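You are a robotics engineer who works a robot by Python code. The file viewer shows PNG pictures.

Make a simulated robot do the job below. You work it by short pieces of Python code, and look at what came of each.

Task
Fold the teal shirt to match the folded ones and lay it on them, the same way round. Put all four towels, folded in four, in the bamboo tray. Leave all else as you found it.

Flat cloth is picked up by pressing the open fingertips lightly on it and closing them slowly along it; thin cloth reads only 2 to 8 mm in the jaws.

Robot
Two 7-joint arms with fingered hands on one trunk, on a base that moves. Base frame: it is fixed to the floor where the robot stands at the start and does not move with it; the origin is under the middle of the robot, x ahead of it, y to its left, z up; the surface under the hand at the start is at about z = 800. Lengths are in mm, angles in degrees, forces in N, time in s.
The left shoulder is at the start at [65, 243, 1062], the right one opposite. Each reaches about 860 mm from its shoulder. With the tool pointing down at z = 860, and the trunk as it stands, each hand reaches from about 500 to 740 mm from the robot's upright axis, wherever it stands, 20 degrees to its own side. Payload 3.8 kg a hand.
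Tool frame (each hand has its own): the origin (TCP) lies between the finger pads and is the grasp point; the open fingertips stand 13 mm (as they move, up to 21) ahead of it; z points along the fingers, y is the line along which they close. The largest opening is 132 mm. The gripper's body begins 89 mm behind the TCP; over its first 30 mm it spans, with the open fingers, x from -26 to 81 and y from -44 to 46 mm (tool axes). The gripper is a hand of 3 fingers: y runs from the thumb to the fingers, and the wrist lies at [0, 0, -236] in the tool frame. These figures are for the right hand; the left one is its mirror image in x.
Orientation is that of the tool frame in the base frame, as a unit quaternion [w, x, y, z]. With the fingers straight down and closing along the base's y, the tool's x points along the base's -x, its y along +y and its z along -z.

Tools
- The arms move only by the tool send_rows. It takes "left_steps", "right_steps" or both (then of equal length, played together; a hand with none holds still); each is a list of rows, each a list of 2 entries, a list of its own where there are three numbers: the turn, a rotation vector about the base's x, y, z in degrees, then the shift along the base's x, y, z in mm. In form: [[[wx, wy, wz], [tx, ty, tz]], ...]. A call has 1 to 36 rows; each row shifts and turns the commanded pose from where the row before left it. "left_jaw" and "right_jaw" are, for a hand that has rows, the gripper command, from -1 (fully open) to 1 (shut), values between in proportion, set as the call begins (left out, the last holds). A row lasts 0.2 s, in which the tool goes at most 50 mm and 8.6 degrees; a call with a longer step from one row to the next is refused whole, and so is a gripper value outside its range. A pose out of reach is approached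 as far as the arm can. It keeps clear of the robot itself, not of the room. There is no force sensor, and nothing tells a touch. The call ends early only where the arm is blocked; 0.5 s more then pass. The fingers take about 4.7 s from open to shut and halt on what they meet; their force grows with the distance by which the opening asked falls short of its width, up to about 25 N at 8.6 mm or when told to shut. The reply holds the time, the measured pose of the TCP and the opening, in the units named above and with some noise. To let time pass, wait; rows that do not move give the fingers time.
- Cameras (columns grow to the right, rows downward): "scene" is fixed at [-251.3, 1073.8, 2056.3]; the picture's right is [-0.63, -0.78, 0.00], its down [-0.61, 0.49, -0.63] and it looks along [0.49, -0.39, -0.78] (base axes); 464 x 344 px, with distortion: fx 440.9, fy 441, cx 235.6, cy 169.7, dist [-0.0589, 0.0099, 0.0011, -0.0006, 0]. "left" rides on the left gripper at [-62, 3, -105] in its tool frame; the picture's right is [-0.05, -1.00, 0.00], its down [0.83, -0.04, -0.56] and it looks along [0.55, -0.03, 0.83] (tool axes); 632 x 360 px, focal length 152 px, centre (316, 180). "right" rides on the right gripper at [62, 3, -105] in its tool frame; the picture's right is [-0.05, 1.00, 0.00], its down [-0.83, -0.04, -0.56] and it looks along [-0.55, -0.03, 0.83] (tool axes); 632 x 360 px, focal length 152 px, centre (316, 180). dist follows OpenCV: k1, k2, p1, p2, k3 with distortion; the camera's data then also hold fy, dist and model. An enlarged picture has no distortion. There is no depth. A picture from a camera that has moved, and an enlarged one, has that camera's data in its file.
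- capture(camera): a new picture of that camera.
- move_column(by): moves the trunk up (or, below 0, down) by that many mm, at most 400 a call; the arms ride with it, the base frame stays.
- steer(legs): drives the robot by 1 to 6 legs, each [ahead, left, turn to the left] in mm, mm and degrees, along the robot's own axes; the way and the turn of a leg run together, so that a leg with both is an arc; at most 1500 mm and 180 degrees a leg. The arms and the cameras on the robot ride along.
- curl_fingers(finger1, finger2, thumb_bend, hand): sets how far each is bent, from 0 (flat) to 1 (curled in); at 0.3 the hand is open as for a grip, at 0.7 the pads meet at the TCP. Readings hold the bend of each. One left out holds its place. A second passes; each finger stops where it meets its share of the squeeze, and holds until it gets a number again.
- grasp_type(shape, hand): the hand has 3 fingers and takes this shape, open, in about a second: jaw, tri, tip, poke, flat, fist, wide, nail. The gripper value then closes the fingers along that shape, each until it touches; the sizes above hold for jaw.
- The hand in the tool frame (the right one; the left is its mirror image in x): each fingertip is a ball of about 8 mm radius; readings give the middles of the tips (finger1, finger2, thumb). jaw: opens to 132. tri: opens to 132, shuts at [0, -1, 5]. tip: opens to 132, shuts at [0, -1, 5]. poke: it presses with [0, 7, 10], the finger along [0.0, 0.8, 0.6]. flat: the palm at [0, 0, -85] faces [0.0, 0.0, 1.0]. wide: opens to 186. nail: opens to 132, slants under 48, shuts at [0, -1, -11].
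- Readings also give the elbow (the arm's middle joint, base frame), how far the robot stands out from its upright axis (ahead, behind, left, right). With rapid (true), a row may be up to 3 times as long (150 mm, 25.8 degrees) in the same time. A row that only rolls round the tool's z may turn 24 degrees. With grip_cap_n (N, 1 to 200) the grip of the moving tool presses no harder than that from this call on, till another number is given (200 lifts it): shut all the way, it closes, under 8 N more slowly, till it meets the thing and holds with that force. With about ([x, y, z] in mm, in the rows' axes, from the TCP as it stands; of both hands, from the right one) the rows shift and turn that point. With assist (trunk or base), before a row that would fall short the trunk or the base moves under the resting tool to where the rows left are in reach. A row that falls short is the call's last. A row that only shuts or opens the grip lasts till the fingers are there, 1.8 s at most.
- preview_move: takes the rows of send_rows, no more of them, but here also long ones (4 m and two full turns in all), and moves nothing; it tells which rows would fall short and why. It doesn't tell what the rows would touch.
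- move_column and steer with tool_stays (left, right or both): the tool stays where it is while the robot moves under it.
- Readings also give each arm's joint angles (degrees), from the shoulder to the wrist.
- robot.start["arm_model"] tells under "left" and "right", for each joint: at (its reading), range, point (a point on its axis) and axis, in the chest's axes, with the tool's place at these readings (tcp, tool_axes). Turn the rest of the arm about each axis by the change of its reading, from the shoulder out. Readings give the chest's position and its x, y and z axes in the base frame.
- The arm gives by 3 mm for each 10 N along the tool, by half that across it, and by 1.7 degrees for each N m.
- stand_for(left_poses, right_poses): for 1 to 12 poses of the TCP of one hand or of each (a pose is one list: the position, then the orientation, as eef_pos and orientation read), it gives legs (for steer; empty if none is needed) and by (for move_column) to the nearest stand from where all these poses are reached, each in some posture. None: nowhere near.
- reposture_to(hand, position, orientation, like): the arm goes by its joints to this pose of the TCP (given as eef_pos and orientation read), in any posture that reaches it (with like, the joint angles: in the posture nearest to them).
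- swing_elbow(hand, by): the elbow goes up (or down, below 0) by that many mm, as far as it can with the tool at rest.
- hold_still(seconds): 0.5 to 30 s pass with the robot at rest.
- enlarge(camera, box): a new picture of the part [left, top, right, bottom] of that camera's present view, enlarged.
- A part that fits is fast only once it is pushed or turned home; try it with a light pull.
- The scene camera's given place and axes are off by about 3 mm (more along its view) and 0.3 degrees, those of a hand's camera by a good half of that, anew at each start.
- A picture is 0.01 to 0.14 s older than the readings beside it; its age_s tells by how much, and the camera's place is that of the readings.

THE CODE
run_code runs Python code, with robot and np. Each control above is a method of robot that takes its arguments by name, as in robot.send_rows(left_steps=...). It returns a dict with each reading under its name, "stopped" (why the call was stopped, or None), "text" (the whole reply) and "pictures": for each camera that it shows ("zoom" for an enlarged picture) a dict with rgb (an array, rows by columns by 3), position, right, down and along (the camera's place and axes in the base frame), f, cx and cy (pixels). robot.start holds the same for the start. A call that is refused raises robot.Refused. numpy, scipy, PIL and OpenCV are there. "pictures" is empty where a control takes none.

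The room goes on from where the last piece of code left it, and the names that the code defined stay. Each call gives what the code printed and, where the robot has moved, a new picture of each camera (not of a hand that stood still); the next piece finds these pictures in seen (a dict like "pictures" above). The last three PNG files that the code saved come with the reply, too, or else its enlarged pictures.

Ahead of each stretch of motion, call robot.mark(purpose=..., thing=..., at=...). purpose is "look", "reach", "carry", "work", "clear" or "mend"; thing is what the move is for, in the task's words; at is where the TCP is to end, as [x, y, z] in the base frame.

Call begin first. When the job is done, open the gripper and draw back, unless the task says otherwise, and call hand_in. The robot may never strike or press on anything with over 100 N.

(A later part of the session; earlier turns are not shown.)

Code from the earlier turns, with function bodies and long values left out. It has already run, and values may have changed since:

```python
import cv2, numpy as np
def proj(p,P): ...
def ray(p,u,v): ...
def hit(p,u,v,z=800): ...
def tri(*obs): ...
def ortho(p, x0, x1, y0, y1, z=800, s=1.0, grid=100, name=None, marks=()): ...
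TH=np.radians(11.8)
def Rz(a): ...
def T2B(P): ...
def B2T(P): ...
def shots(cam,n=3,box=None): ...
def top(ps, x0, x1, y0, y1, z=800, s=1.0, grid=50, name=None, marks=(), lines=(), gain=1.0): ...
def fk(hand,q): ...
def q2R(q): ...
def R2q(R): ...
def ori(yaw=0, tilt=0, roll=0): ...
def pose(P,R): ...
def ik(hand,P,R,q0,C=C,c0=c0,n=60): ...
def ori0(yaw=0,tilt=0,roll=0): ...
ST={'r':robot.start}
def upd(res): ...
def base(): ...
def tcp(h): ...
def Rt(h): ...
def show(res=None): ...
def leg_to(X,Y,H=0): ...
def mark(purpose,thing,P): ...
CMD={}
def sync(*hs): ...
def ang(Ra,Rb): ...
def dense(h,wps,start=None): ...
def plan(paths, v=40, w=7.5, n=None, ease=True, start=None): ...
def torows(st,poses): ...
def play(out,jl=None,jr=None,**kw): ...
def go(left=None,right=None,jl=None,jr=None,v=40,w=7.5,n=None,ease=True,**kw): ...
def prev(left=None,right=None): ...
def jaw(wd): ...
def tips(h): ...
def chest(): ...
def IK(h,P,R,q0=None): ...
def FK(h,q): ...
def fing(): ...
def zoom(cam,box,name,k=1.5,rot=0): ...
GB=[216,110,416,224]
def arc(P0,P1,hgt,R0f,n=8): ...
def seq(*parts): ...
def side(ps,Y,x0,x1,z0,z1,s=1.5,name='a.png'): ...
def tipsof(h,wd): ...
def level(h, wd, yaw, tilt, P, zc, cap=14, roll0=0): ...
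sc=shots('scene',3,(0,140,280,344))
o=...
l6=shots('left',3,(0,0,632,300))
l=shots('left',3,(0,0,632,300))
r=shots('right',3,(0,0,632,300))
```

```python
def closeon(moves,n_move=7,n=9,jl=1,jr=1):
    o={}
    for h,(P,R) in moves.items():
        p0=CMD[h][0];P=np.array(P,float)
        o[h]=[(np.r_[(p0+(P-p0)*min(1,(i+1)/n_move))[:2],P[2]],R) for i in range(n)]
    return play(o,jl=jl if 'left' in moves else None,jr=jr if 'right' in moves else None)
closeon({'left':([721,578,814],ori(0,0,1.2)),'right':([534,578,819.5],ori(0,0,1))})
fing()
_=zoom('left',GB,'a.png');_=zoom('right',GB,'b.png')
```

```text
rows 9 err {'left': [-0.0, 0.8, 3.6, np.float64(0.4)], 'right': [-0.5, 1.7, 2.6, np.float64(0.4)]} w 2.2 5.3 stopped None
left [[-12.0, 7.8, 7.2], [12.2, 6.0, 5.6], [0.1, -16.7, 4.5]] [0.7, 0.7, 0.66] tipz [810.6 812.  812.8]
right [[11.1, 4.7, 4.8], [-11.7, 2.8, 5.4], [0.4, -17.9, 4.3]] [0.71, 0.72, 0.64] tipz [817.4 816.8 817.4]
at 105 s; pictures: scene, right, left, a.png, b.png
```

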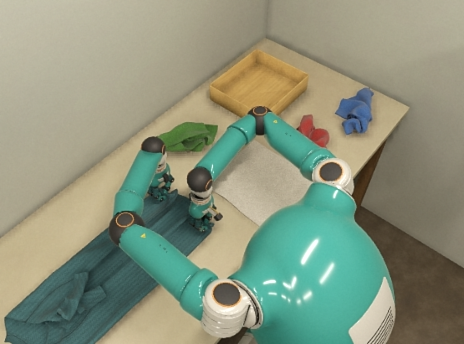

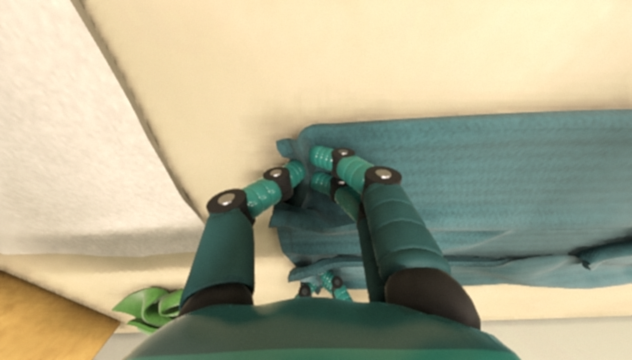

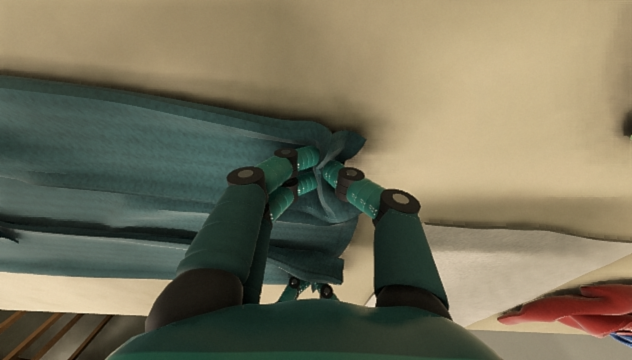

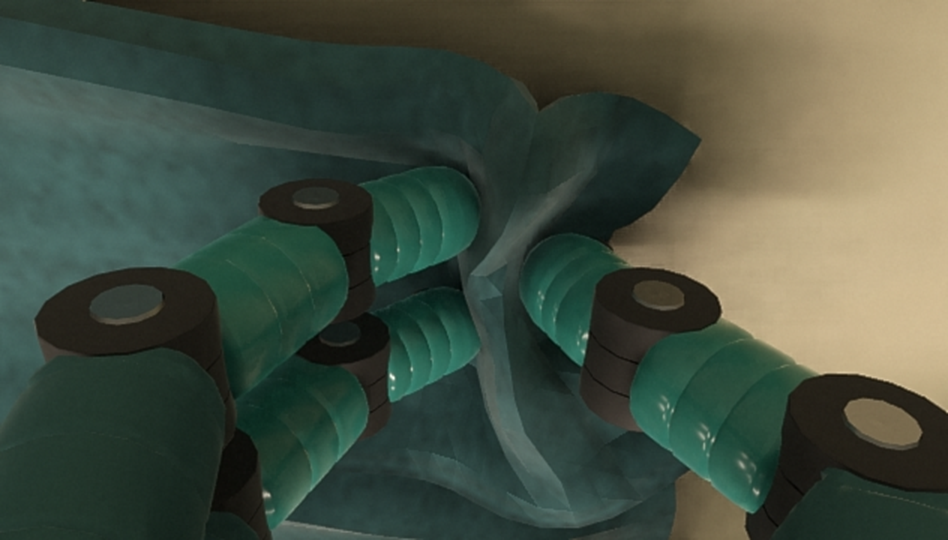

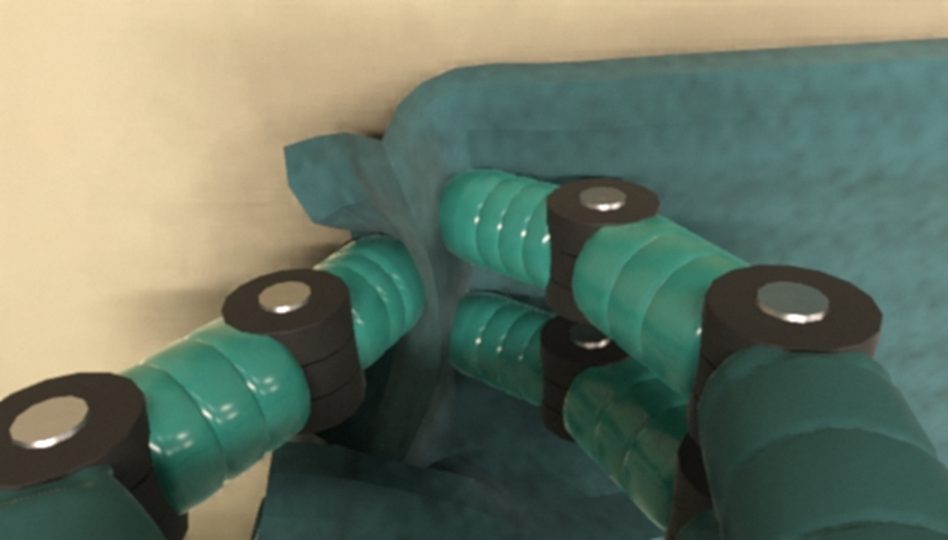

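```python
mark('work','teal shirt',[721,1110,850])
def both(Y,z,roll): return ([721,Y,z-3],ori(0,0,roll)),([534,Y,z+2],ori(0,0,roll))
P1=[both(590,850,0),both(630,925,-4),both(682,982,-8)]
P3=[both(1060-335,935,-14),both(1110-335,850,-22)]
prev(left=[a for a,b in P1+P3],right=[b for a,b in P1+P3])
go(left=[a for a,b in P1],right=[b for a,b in P1],v=30)
fing()
_=zoom('scene',[60,140,280,304],'a.png',2)
```

```text
every row is in reach
left fingertips at the last pose, as now bent (base frame): [[559.0, 911.0, 841.0], [535.0, 906.0, 841.0], [550.0, 893.0, 849.0]]
right fingertips at the last pose, as now bent (base frame): [[352.0, 867.0, 846.0], [376.0, 871.0, 848.0], [367.0, 853.0, 855.0]]
rows 9 err {'left': [-0.7, 0.2, 0.0, np.float64(0.3)], 'right': [-0.7, 0.5, 0.6, np.float64(0.4)]} w 2.2 4.7 stopped None
left [[-11.5, 3.6, 5.3], [12.2, 3.8, 4.8], [-0.8, -12.8, 3.1]] [0.72, 0.72, 0.66] tipz [973.2 973.8 977.6]
right [[12.3, 1.7, 4.3], [-12.0, 2.5, 2.9], [-0.2, -16.4, 2.7]] [0.72, 0.73, 0.65] tipz [980.1 981.4 984.1]
at 108 s; pictures: scene, right, left, a.png
```

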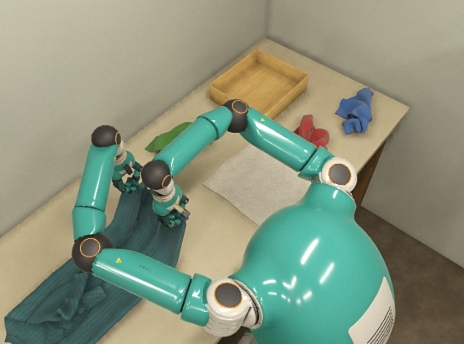

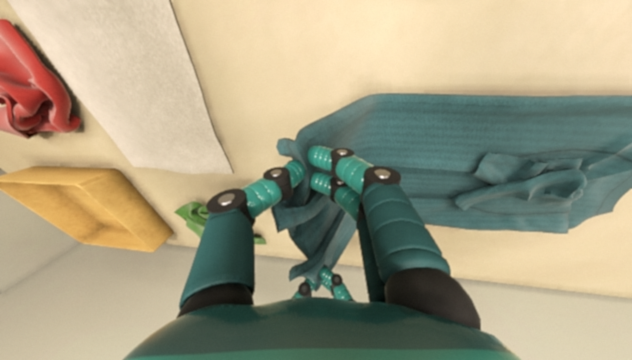

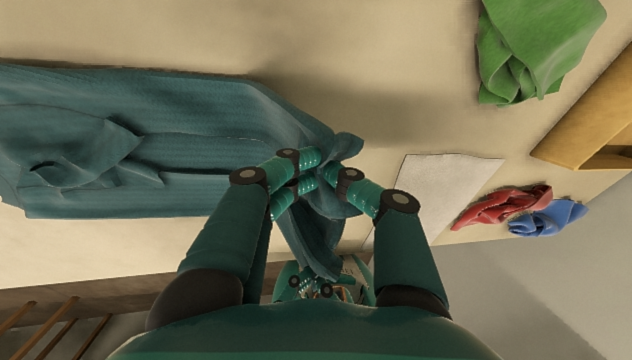

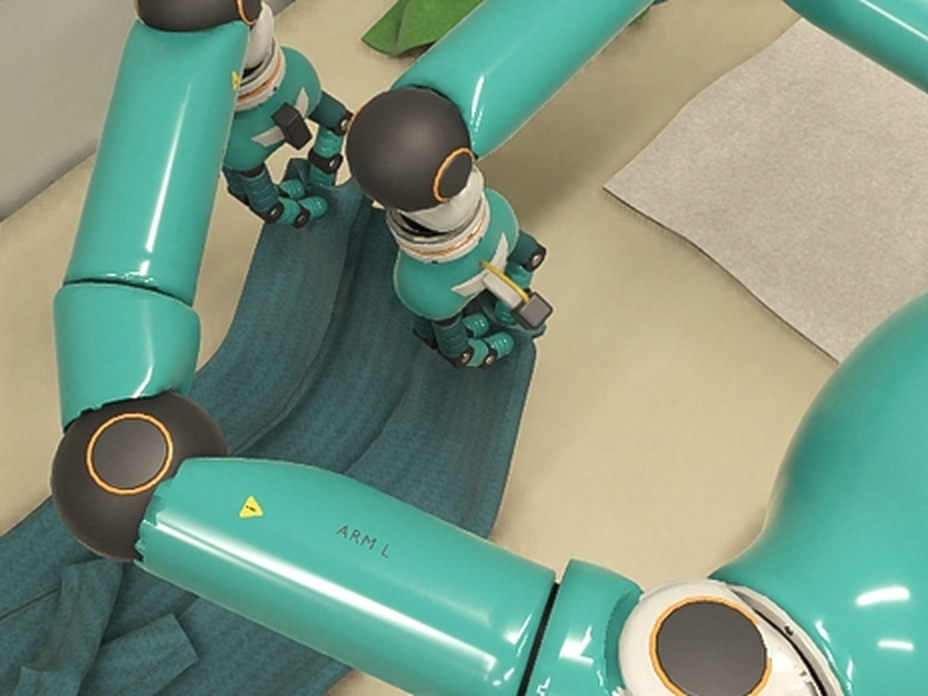

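```python
res=upd(robot.steer(legs=[leg_to(145,895,0)]));show();sync()
l=shots('left',3,(0,0,632,300));r=shots('right',3,(0,0,632,300))
_=top(l,450,850,700,1260,z=808,s=1.8,name='a.png')
_=top(r,450,850,700,1260,z=811,s=1.8,name='b.png')
```

```text
t 111.2 base [1.413e+02 8.973e+02 1.000e-01] stopped None chest [ 183.  896. 1073.] pitch 26.9
left [717.4 992.2 978.6] z [-0.   -0.13 -0.99] y [-0.01  0.99 -0.13] w 2.2 q [119.9, 52.2, -67.6, 78.8, -77.4, 96.1, -34.1] elb [ 525. 1244. 1145.]
right [529.9 990.9 984. ] z [ 0.   -0.13 -0.99] y [-0.01  0.99 -0.13] w 4.7 q [134.6, 23.9, -72.0, 88.6, 108.4, -102.0, 5.3] elb [ 531.  726. 1187.]
at 111 s; pictures: scene, right, left, a.png, b.png
```

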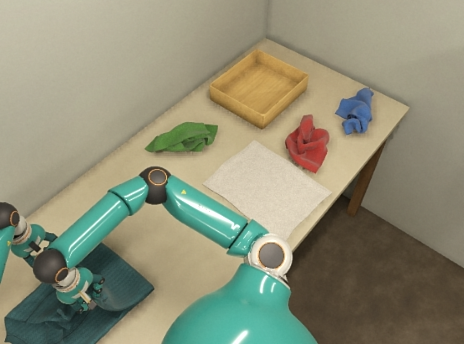

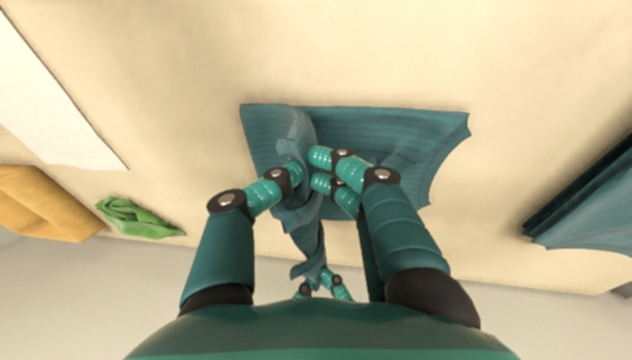

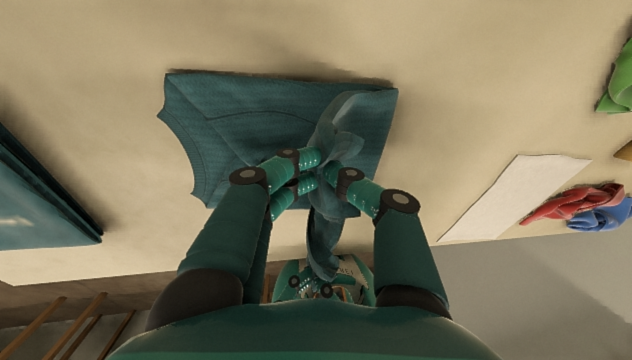

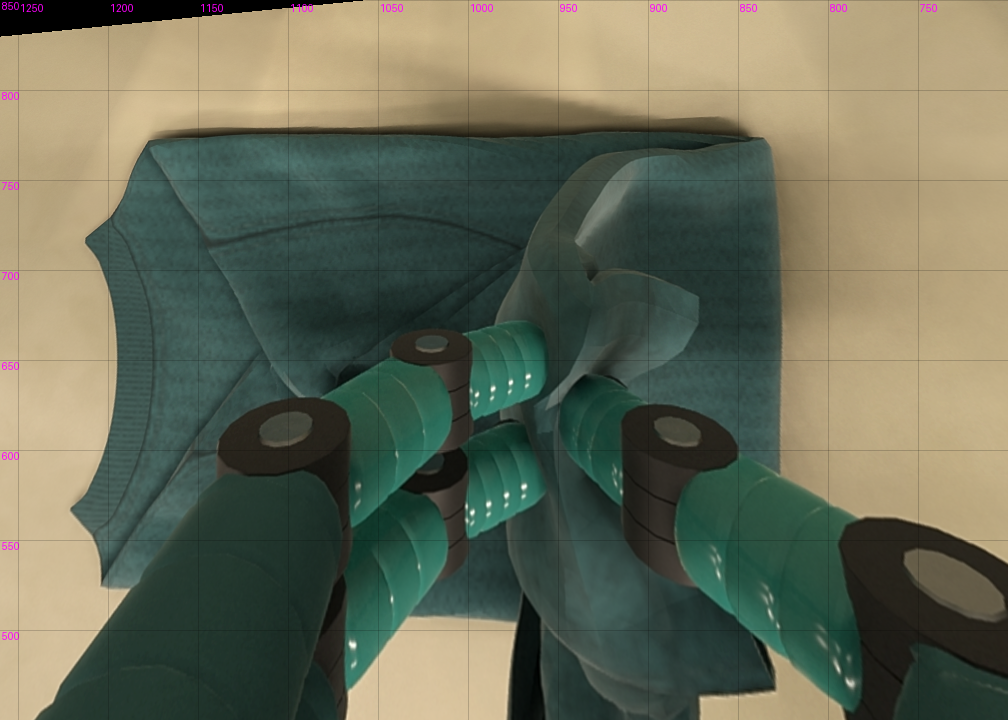

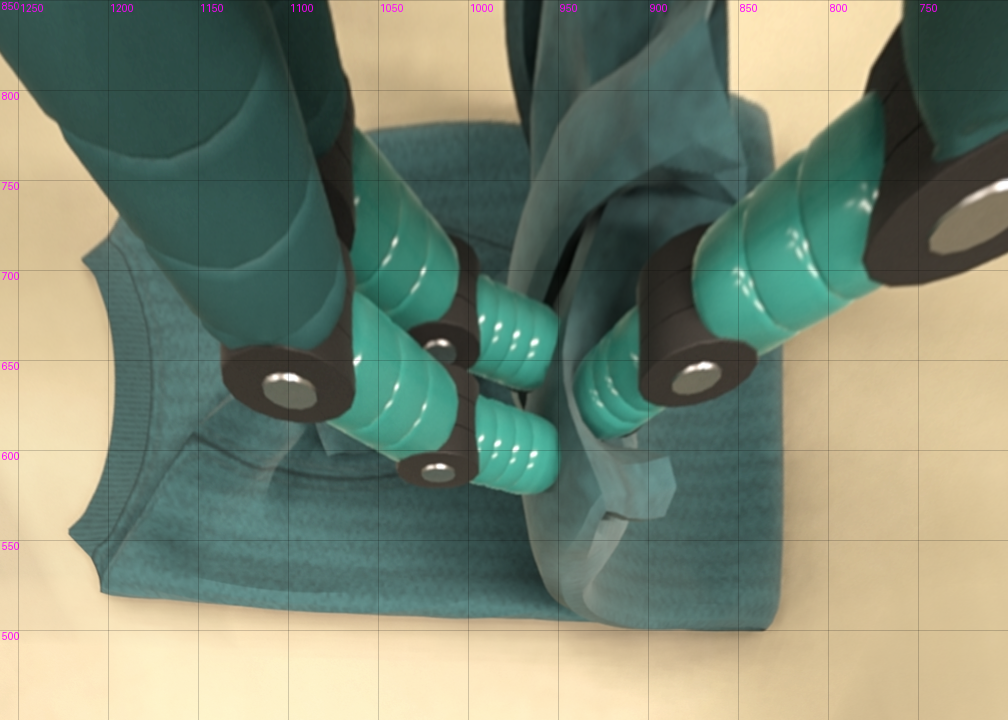

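```python
P3=[both(1050,932,-14),both(1097,878,-20),both(1122,843,-25)]
prev(left=[a for a,b in P3],right=[b for a,b in P3])
go(left=[a for a,b in P3],right=[b for a,b in P3],v=28)
l=shots('left',3,(0,0,632,300));r=shots('right',3,(0,0,632,300))
_=top(l,450,850,780,1260,z=812,s=1.8,name='a.png')
_=top(r,450,850,780,1260,z=815,s=1.8,name='b.png')
```

```text
right hand would fall short: row 3 (row 3: joint 2 at its end (1 is at the shoulder); short by 15.0 mm and 2.0 degrees; no clear posture reaches the last pose from here; it does with the base 71.0 mm ahead and 71.0 to the left; it does with the tool turned by [29.0, 6.0, 0.0] degrees about the base axes; with assist the robot looks for a place from which the rows are in reach)
left fingertips at the last pose, as now bent (base frame): [[488.0, 1249.0, 834.0], [464.0, 1245.0, 834.0], [479.0, 1233.0, 843.0]]
right fingertips at the last pose, as now bent (base frame): [[281.0, 1206.0, 841.0], [305.0, 1211.0, 841.0], [296.0, 1193.0, 849.0]]
rows 9 err {'left': [0.2, -4.5, 8.5, np.float64(1.0)], 'right': [-0.4, -9.3, 11.8, np.float64(1.9)]} w 2.2 4.7 stopped None
at 114 s; pictures: scene, right, left, a.png, b.png
```

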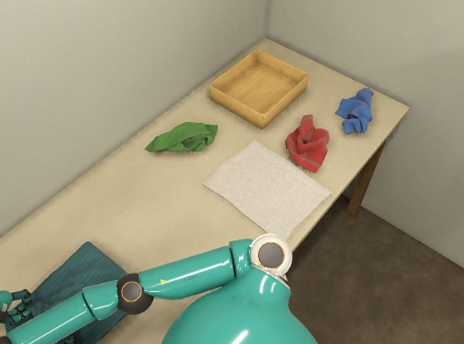

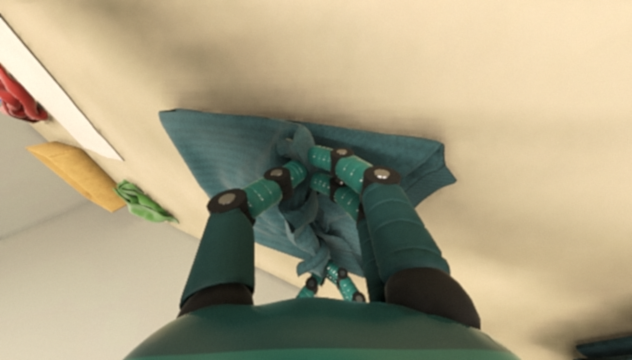

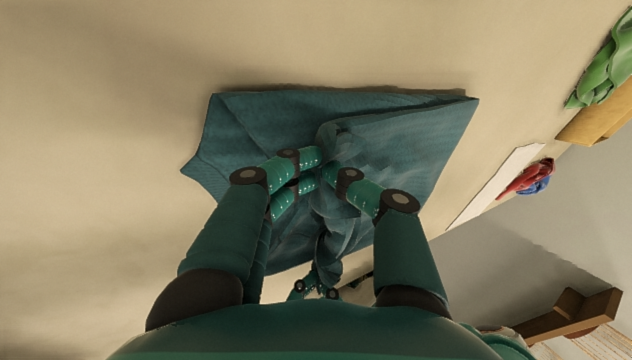

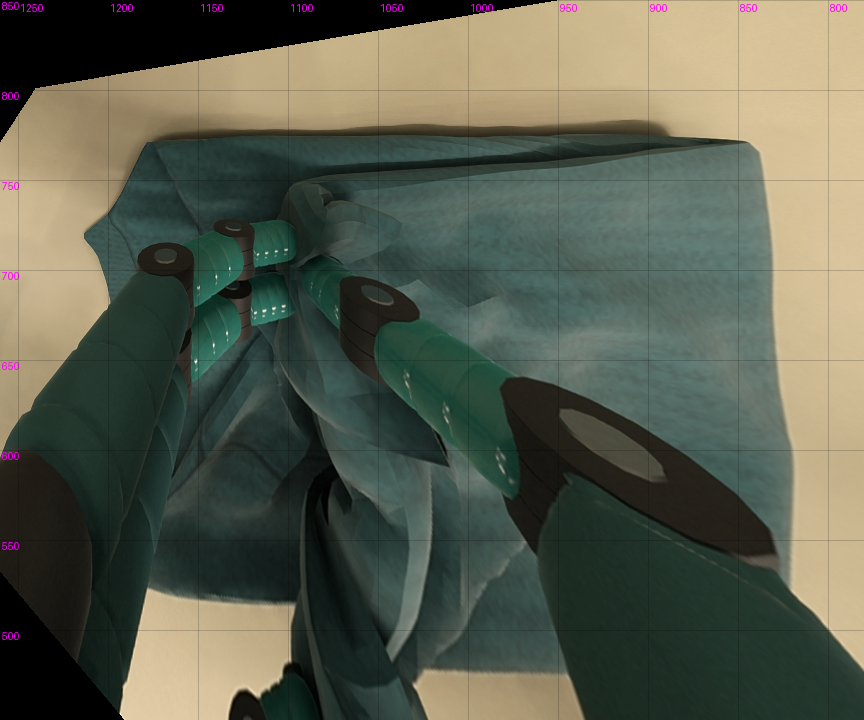

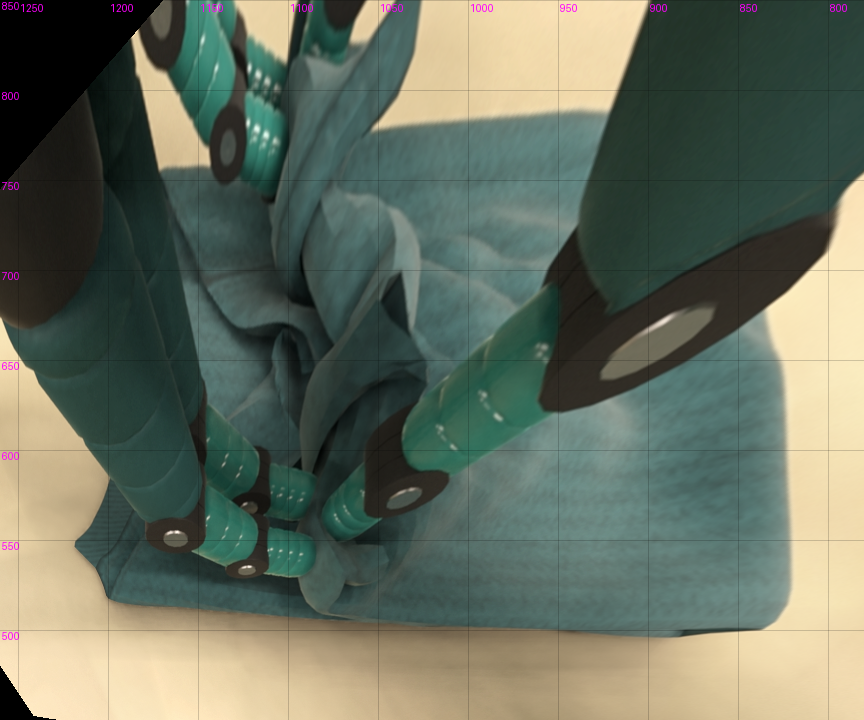

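```python
sync();show();print(ST['r']['text'][-300:])
sc=shots('scene',3,(0,200,220,344))
_=top(sc,450,850,750,1260,z=812,s=1.8,name='a.png')
for roll in(-10,-5,0):
    prev(left=[([721,1119,846],ori(0,0,-22)),([721,1150,850],ori(0,0,roll))],right=[([534,1115,853],ori(0,0,-18)),([534,1146,855],ori(0,0,roll))])
```

```text
t 113.5 base [1.412e+02 8.976e+02 1.000e-01] stopped None chest [ 183.  897. 1073.] pitch 26.9
left [ 721.2 1117.5  848.5] z [ 0.01 -0.41 -0.91] y [ 0.    0.91 -0.41] w 2.2 q [93.3, 70.7, -61.0, 84.3, -71.5, 76.4, -57.5] elb [ 459. 1360. 1064.]
right [ 533.6 1112.7  856.8] z [ 0.   -0.39 -0.92] y [ 0.    0.92 -0.39] w 4.7 q [133.7, -23.0, -84.2, 21.4, 97.9, -107.7, -19.3] elb [ 411.  933. 1088.]
urn about the tool's z of: [190.0, -150.0]
trunk travel left (down, up): [-374.0, 108.0]
robot x, y, heading: [-45.3, 907.5, 11.9]
stands out: [670.0, 280.0, 530.0, 320.0]
chest position: [-4.3, 915.4, 1072.8]
chest axes: [[0.872, 0.1861, -0.4527], [-0.2086, 0.978, 0.0002], [0.4428, 0.0942, 0.8917]]
every row is in reach
left fingertips at the last pose, as now bent (base frame): [[482.0, 1277.0, 844.0], [458.0, 1273.0, 844.0], [473.0, 1260.0, 849.0]]
right fingertips at the last pose, as now bent (base frame): [[276.0, 1230.0, 850.0], [300.0, 1234.0, 851.0], [291.0, 1216.0, 855.0]]
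every row is in reach
left fingertips at the last pose, as now bent (base frame): [[482.0, 1278.0, 844.0], [458.0, 1274.0, 844.0], [473.0, 1260.0, 847.0]]
right fingertips at the last pose, as now bent (base frame): [[276.0, 1230.0, 850.0], [300.0, 1234.0, 851.0], [291.0, 1216.0, 853.0]]
every row is in reach
left fingertips at the last pose, as now bent (base frame): [[481.0, 1278.0, 844.0], [458.0, 1274.0, 844.0], [473.0, 1260.0, 846.0]]
right fingertips at the last pose, as now bent (base frame): [[276.0, 1231.0, 850.0], [300.0, 1235.0, 851.0], [291.0, 1217.0, 852.0]]
at 114 s; pictures: scene, a.png
```

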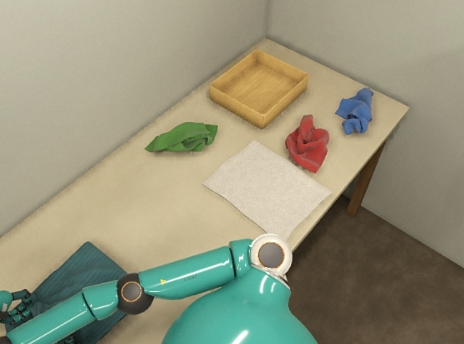

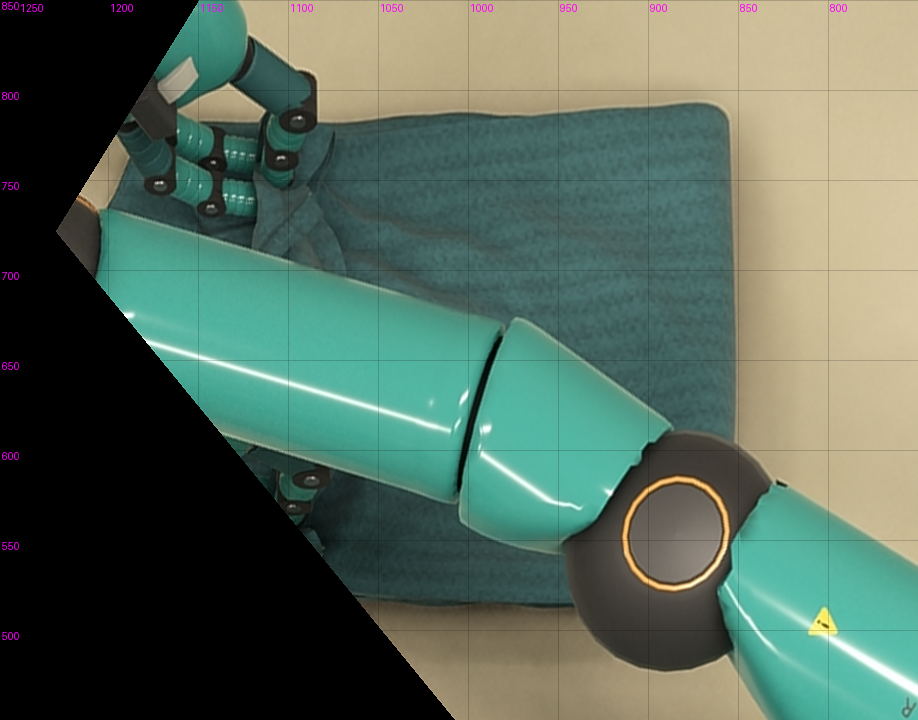

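```python
mark('clear','teal shirt',[742,957,915])
o=seq(({'left':[([721,1119,847],ori(0,0,-22))],'right':[([534,1115,854],ori(0,0,-18))]},dict(n=3,ease=False)),
      ({'left':[([721,1150,849],ori(0,0,-6)),([722,1160,885],ori(0,0,0)),([730,1090,920],ori(0,0,6)),([736,957,915],ori(0,0,15))],
        'right':[([534,1146,854],ori(0,0,-6)),([534,1156,890],ori(0,0,0)),([532,1090,925],ori(0,0,6)),([530,957,920],ori(0,0,15))]},dict(v=36)))
play(o,jl=jaw(46),jr=jaw(46))
mark('reach','teal shirt',[742,874,915])
res=upd(robot.steer(legs=[leg_to(147,815,0)]));show();sync()
l=shots('left',3,(0,0,632,300));r=shots('right',3,(0,0,632,300))
_=top(l,450,850,780,1260,z=814,s=1.8,name='a.png',marks=tips('left'))
_=top(r,450,850,780,1260,z=818,s=1.8,name='b.png',marks=tips('right'))
```

```text
rows 15 err {'left': [-0.5, 0.5, -0.8, np.float64(0.4)], 'right': [-0.7, 0.2, -0.1, np.float64(0.2)]} w 47.1 45.3 stopped None
t 118.6 base [1.453e+02 8.129e+02 3.000e-01] stopped None chest [ 189.  811. 1073.] pitch 26.9
left [741.6 870.4 914.6] z [-0.    0.26 -0.97] y [-0.    0.97  0.26] w 47.1 q [124.3, 31.7, -81.3, 61.8, -87.5, 103.1, -34.1] elb [ 555. 1044. 1135.]
right [535.9 870.7 920.1] z [ 0.    0.26 -0.97] y [0.   0.97 0.26] w 45.3 q [124.0, 44.9, -75.6, 114.9, 100.4, -73.1, 8.0] elb [ 545.  513. 1153.]
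at 119 s; pictures: scene, right, left, a.png, b.png
```

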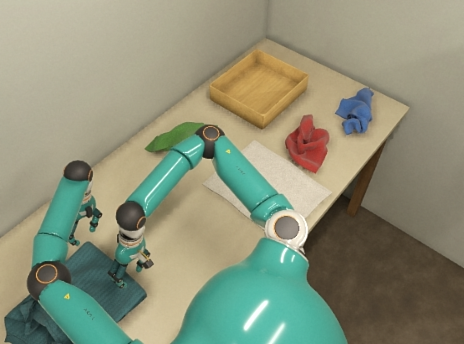

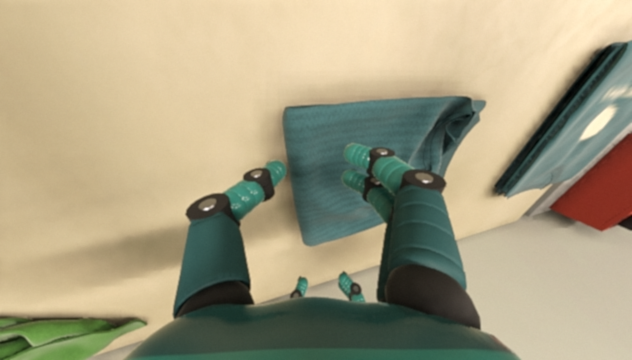

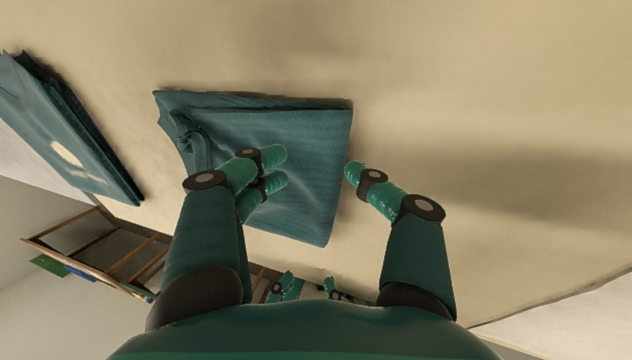

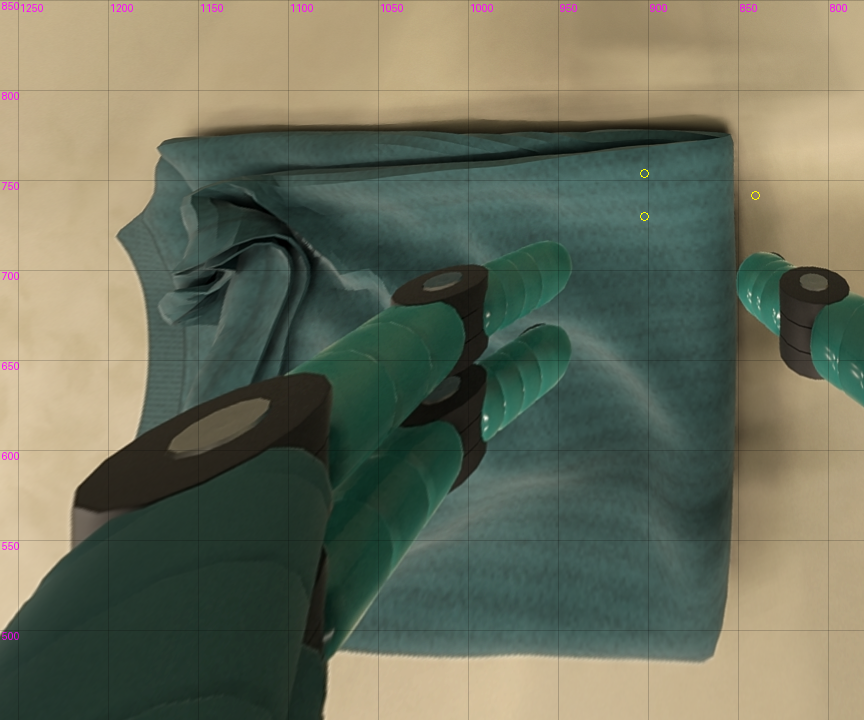

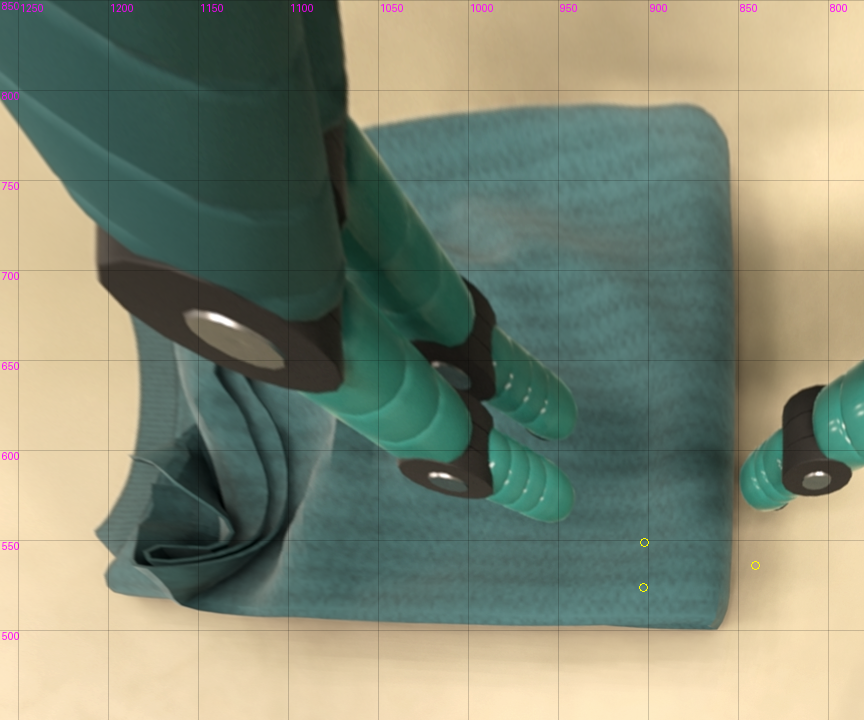

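```python
mark('reach','teal shirt',[742,872,818])
def spine(h,X,wd,roll,Yf,zf):
    R=ori(0,0,roll);f=(Rz(-TH)@R)@np.array([0,wd/2+8,5.]);return (np.array([X,Yf,zf])-f,R)
L0=spine('left',742,47,15,903,821);R0=spine('right',534,45,15,903,826)
print(L0[0],R0[0])
prev(left=[L0,spine('left',742,14,27,903,820)],right=[R0,spine('right',534,14,27,903,825)])
go(left=[(L0[0]+[0,0,16],L0[1]),L0],right=[(R0[0]+[0,0,16],R0[1]),R0],n=8)
fing()
_=zoom('left',GB,'a.png');_=zoom('right',GB,'b.png')
```

```text
[742.         871.27924125 817.67682921] [534.         872.24516707 822.93564826]
every row is in reach
left fingertips at the last pose, as now bent (base frame): [[550.0, 1054.0, 827.0], [527.0, 1049.0, 827.0], [550.0, 996.0, 799.0]]
right fingertips at the last pose, as now bent (base frame): [[323.0, 1007.0, 831.0], [346.0, 1011.0, 832.0], [347.0, 953.0, 804.0]]
rows 8 err {'left': [-0.4, 0.5, 2.5, np.float64(0.3)], 'right': [-0.2, 1.3, 3.2, np.float64(0.5)]} w 46.8 45.3 stopped None
left [[-12.1, 31.5, 4.7], [11.8, 31.1, 5.5], [-0.2, -31.6, 3.9]] [0.56, 0.56, 0.56] tipz [823.6 822.8 808.4]
right [[12.2, 31.3, 5.6], [-12.4, 30.8, 5.1], [-0.5, -31.9, 3.6]] [0.56, 0.56, 0.56] tipz [828.5 828.9 814.6]
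at 121 s; pictures: scene, right, left, a.png, b.png
```

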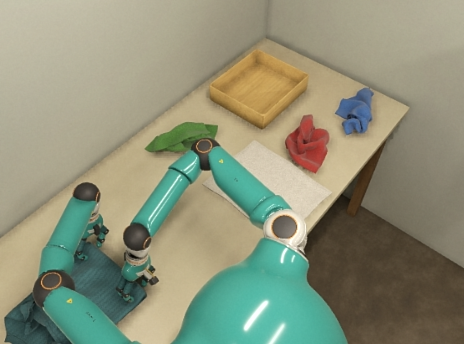

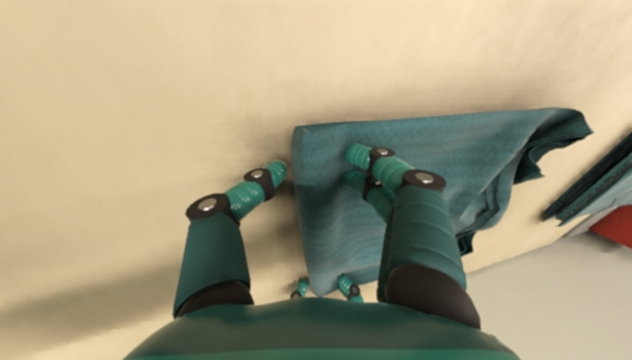

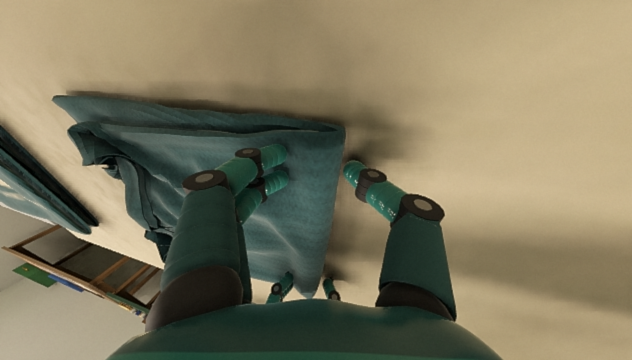

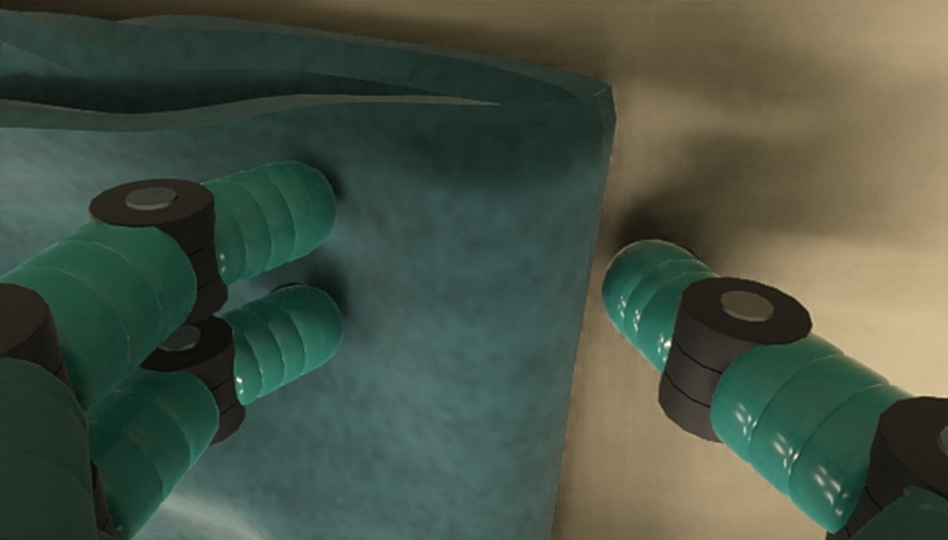

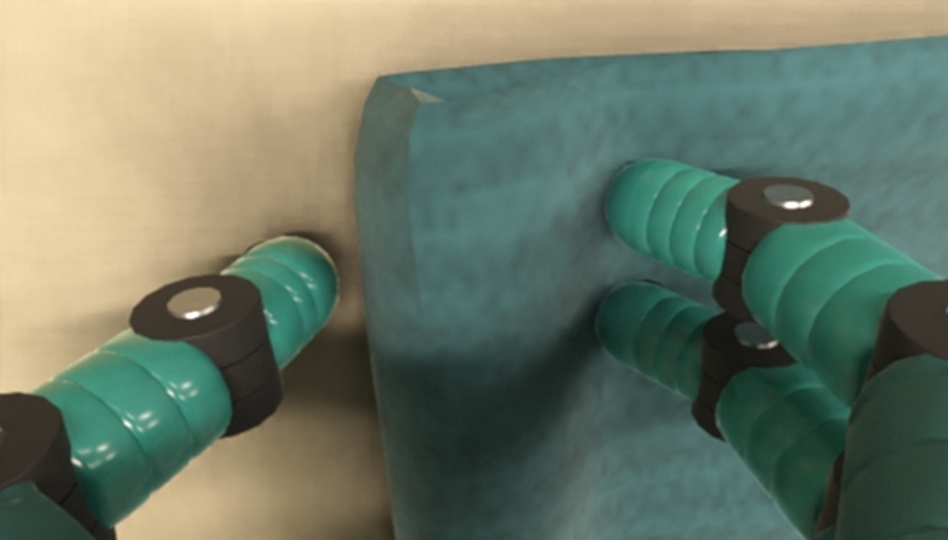

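```python
o={'left':[],'right':[]}
for wd,roll in zip((38,32,27,21,16,12,10,10,10),(18,20,22,24,26,27,27,27,27)):
    o['left'].append(spine('left',742,wd,roll,903,821));o['right'].append(spine('right',534,wd,roll,903,826.5))
play(o,jl=1,jr=1);fing();show()
_=zoom('left',GB,'a.png');_=zoom('right',GB,'b.png')
```

```text
rows 9 err {'left': [-0.1, 2.4, 0.8, np.float64(0.3)], 'right': [0.4, 2.4, 1.8, np.float64(0.2)]} w 3.1 0.0 stopped None
left [[-12.0, 11.0, 7.6], [12.3, 9.9, 6.6], [0.2, -15.8, 5.4]] [0.68, 0.68, 0.67] tipz [818.6 819.1 808.4]
right [[12.1, 8.8, 7.2], [-12.0, 9.0, 7.1], [-0.4, -15.7, 4.9]] [0.69, 0.69, 0.67] tipz [824.4 824.7 815.4]
t 123.3 base [1.453e+02 8.127e+02 3.000e-01] stopped None chest [ 189.  813. 1073.] pitch 26.9
left [741.9 891.5 820.4] z [-0.    0.45 -0.89] y [0.   0.89 0.45] w 3.1 q [118.0, 24.2, -89.6, 56.9, -94.8, 101.5, -33.6] elb [ 557. 1012. 1084.]
right [534.4 891.6 826.9] z [ 0.    0.45 -0.89] y [-0.    0.89  0.45] w 0.0 q [109.6, 45.6, -80.4, 119.4, 81.7, -56.5, 9.7] elb [ 547.  488. 1075.]
at 124 s; pictures: scene, right, left, a.png, b.png
```

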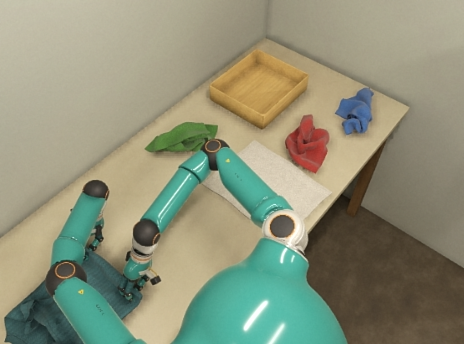

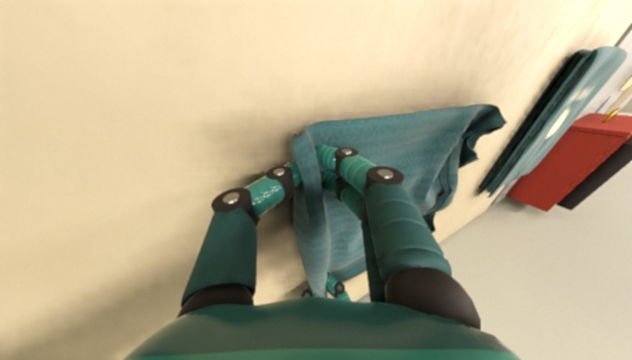

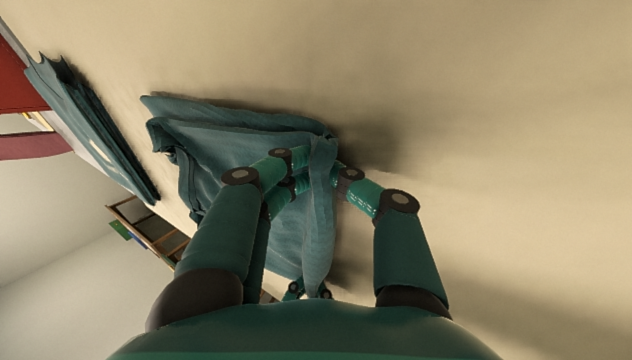

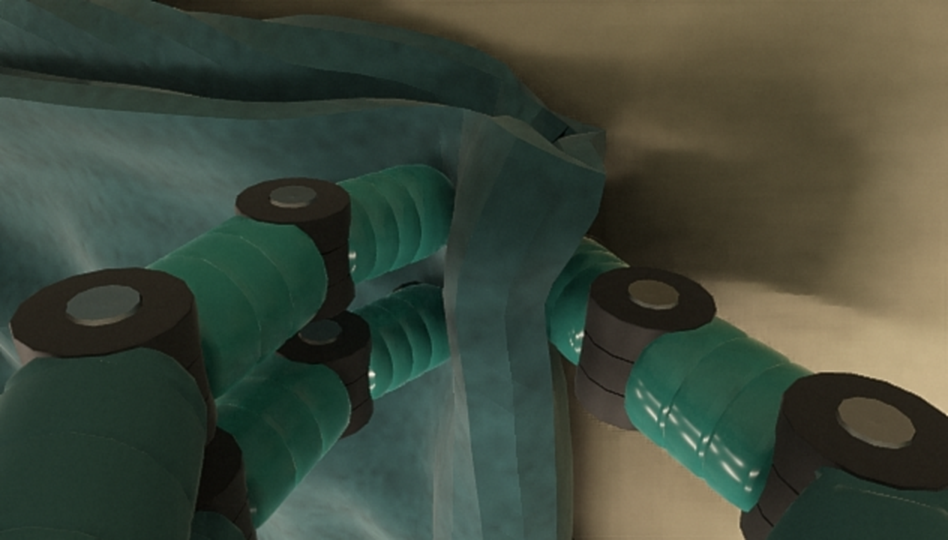

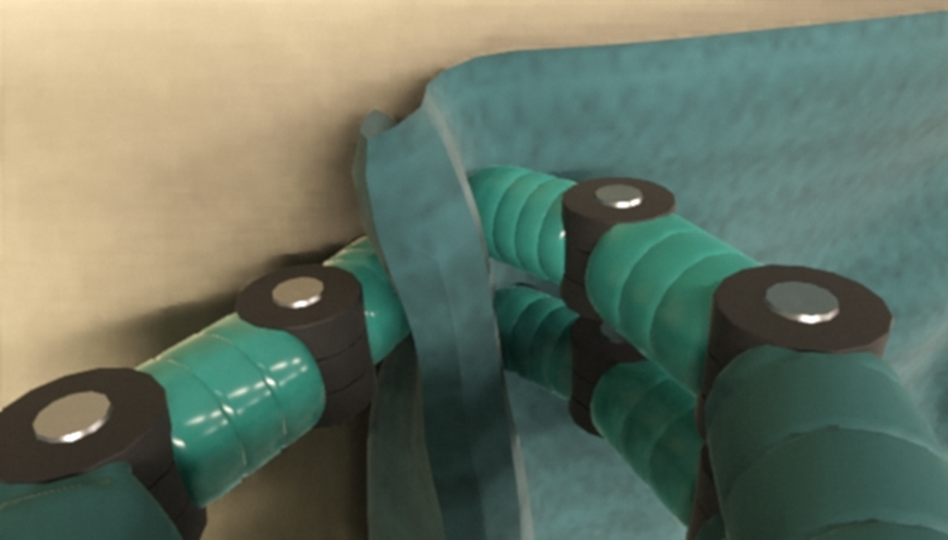

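```python
def pair(c,psi,lamL,lamR=None,half=104,dz=2.5):
    lamR=lamL if lamR is None else lamR
    d=Rz(np.radians(psi))@np.array([half,0,0]);c=np.array(c,float);Z=Rz(np.radians(psi))
    return (c+d-[0,0,dz],Z@ori(0,0,lamL)),(c-d+[0,0,dz],Z@ori(0,0,lamR))
def split(P): return dict(left=[a for a,b in P],right=[b for a,b in P])
for P in([pair([638,925,880],3,15),pair([650,965,980],15,-5,10),pair([680,985,1080],35,-25,0),pair([720,975,1160],62,-42,-30),pair([740,900,1195],90,-50)],
         [pair([638,925,880],3,15),pair([650,975,980],10,-5,15),pair([670,1005,1080],22,-25,15),pair([710,1000,1170],45,-45,-15),pair([740,900,1195],90,-50)]):
    prev(**split(P))
    for h,k in(('left',0),('right',1)):
        q=None
        for p in P:
            q,e=IK(h,*p[k],q);print('  ',h,q.round(0),round(e,1))
```

```text
every row is in reach
left fingertips at the last pose, as now bent (base frame): [[515.0, 1147.0, 1181.0], [521.0, 1124.0, 1183.0], [530.0, 1138.0, 1200.0]]
right fingertips at the last pose, as now bent (base frame): [[564.0, 921.0, 1189.0], [558.0, 944.0, 1187.0], [573.0, 935.0, 1206.0]]
   left [119.  40. -83.  71. -89.  99. -32.] 0.4
   left [120.  59. -72.  75. -78.  97. -31.] 0.0
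   left [121.  73. -63.  77. -71.  89. -19.] 0.2
   left [124.  84. -61.  91. -80.  76.  13.] 0.2
   left [ 136.   76.  -66.  107. -103.   89.   62.] 0.0
   right [122.  36. -79. 108.  96. -70.   7.] 0.0
   right [132.  31. -73.  92. 110. -84. -13.] 0.0
   right [ 143.   24.  -71.   68.  113. -104.  -45.] 0.4
   right [ 154.   23.  -78.   63.   93. -110.  -83.] 0.1
   right [ 149.   50.  -78.   94.   77.  -90. -104.] 0.0
every row is in reach
left fingertips at the last pose, as now bent (base frame): [[515.0, 1148.0, 1181.0], [521.0, 1124.0, 1183.0], [530.0, 1139.0, 1200.0]]
right fingertips at the last pose, as now bent (base frame): [[564.0, 921.0, 1189.0], [558.0, 944.0, 1187.0], [573.0, 935.0, 1206.0]]
   left [119.  40. -83.  71. -89.  99. -32.] 0.4
   left [120.  59. -72.  74. -78.  97. -36.] 0.1
   left [121.  70. -62.  69. -68.  94. -35.] 0.0
   left [121.  82. -57.  78. -68.  77. -14.] 0.0
   left [ 136.   76.  -66.  107. -103.   89.   62.] 0.4
   right [122.  36. -79. 108.  96. -70.   7.] 0.0
   right [131.  31. -72.  93. 108. -80.  -7.] 0.0
   right [139.  26. -66.  72. 116. -93. -29.] 0.1
   right [ 159.    9.  -84.   32.  109. -115.  -79.] 0.2
   right [ 155.   50.  -87.   94.   82.  -84. -103.] 0.0
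at 124 s; pictures: scene
```

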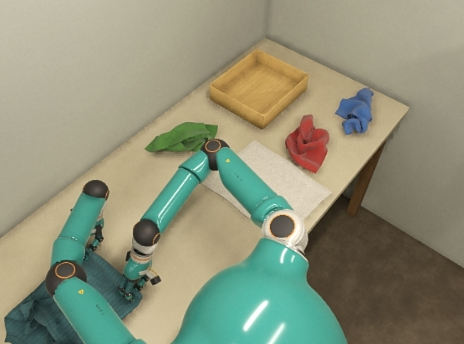

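```python
pr=zoom('right',[432,20,632,240],'a.png',2,180)
pl_=zoom('left',[0,40,200,260],'b.png',2)
```

```text
at 124 s; pictures: a.png, b.png
```

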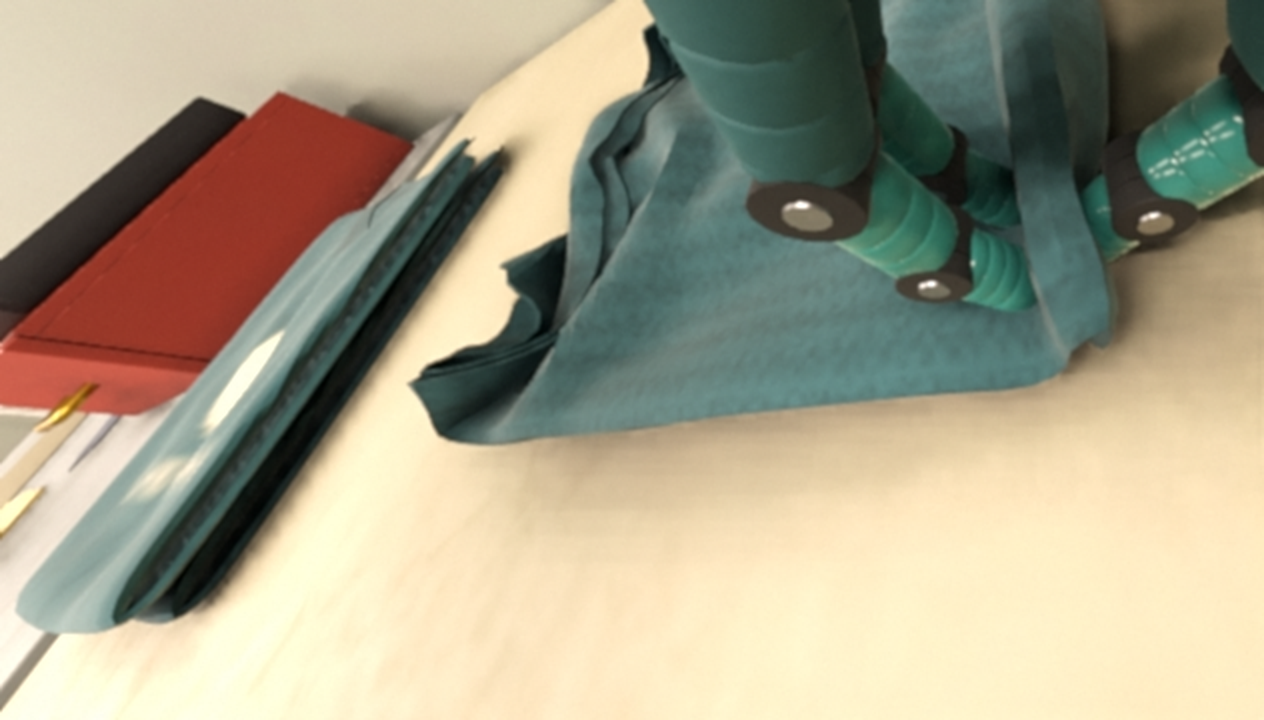

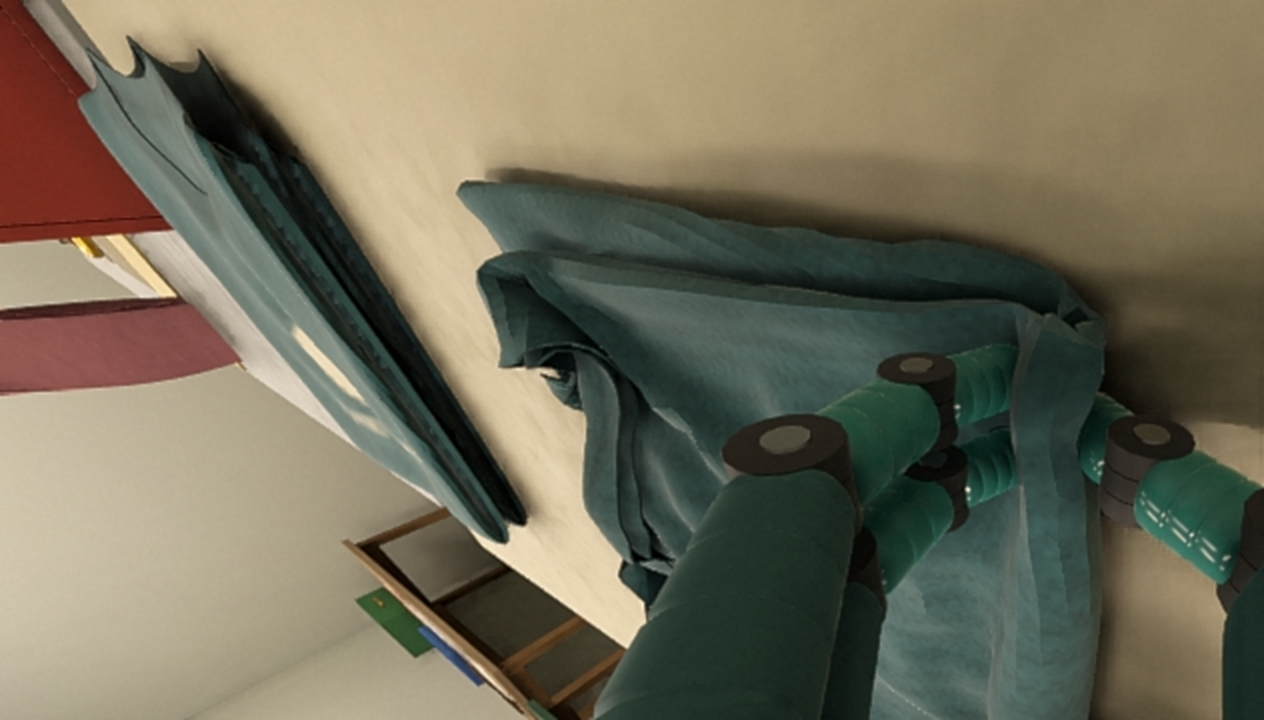

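```python
for nm,(u,v) in dict(mar1=(175,298),mar2=(240,363),red=(172,232)).items(): print(nm,B2T(hit(pl_,u/2,v/2,815)).round(0))
print(B2T(pl_['position']).round(0))
W,H=632,360
for nm,(u,v) in dict(redtop_near=(8,340),redtop_far=(280,92),redbot_far=(412,142)).items():
    uu,vv=W-1-u/2,H-1-v/2;print(nm,B2T(hit(pr,uu,vv,815)).round(0),B2T(ray(pr,uu,vv)).round(3))
print(B2T(pr['position']).round(0))
```

```text
mar1 [ 494. 2499.  815.]
mar2 [ 397. 2413.  815.]
red [ 658. 1968.  815.]
[803. 846. 915.]
redtop_near [ -686. -5496.   815.] [0.18  0.984 0.016]
redtop_far [-2628. -5495.   815.] [0.439 0.898 0.015]
redbot_far [1006. 1931.  815.] [ 0.44   0.894 -0.088]
[472. 846. 921.]
at 124 s; pictures: none, as the robot has not moved
```

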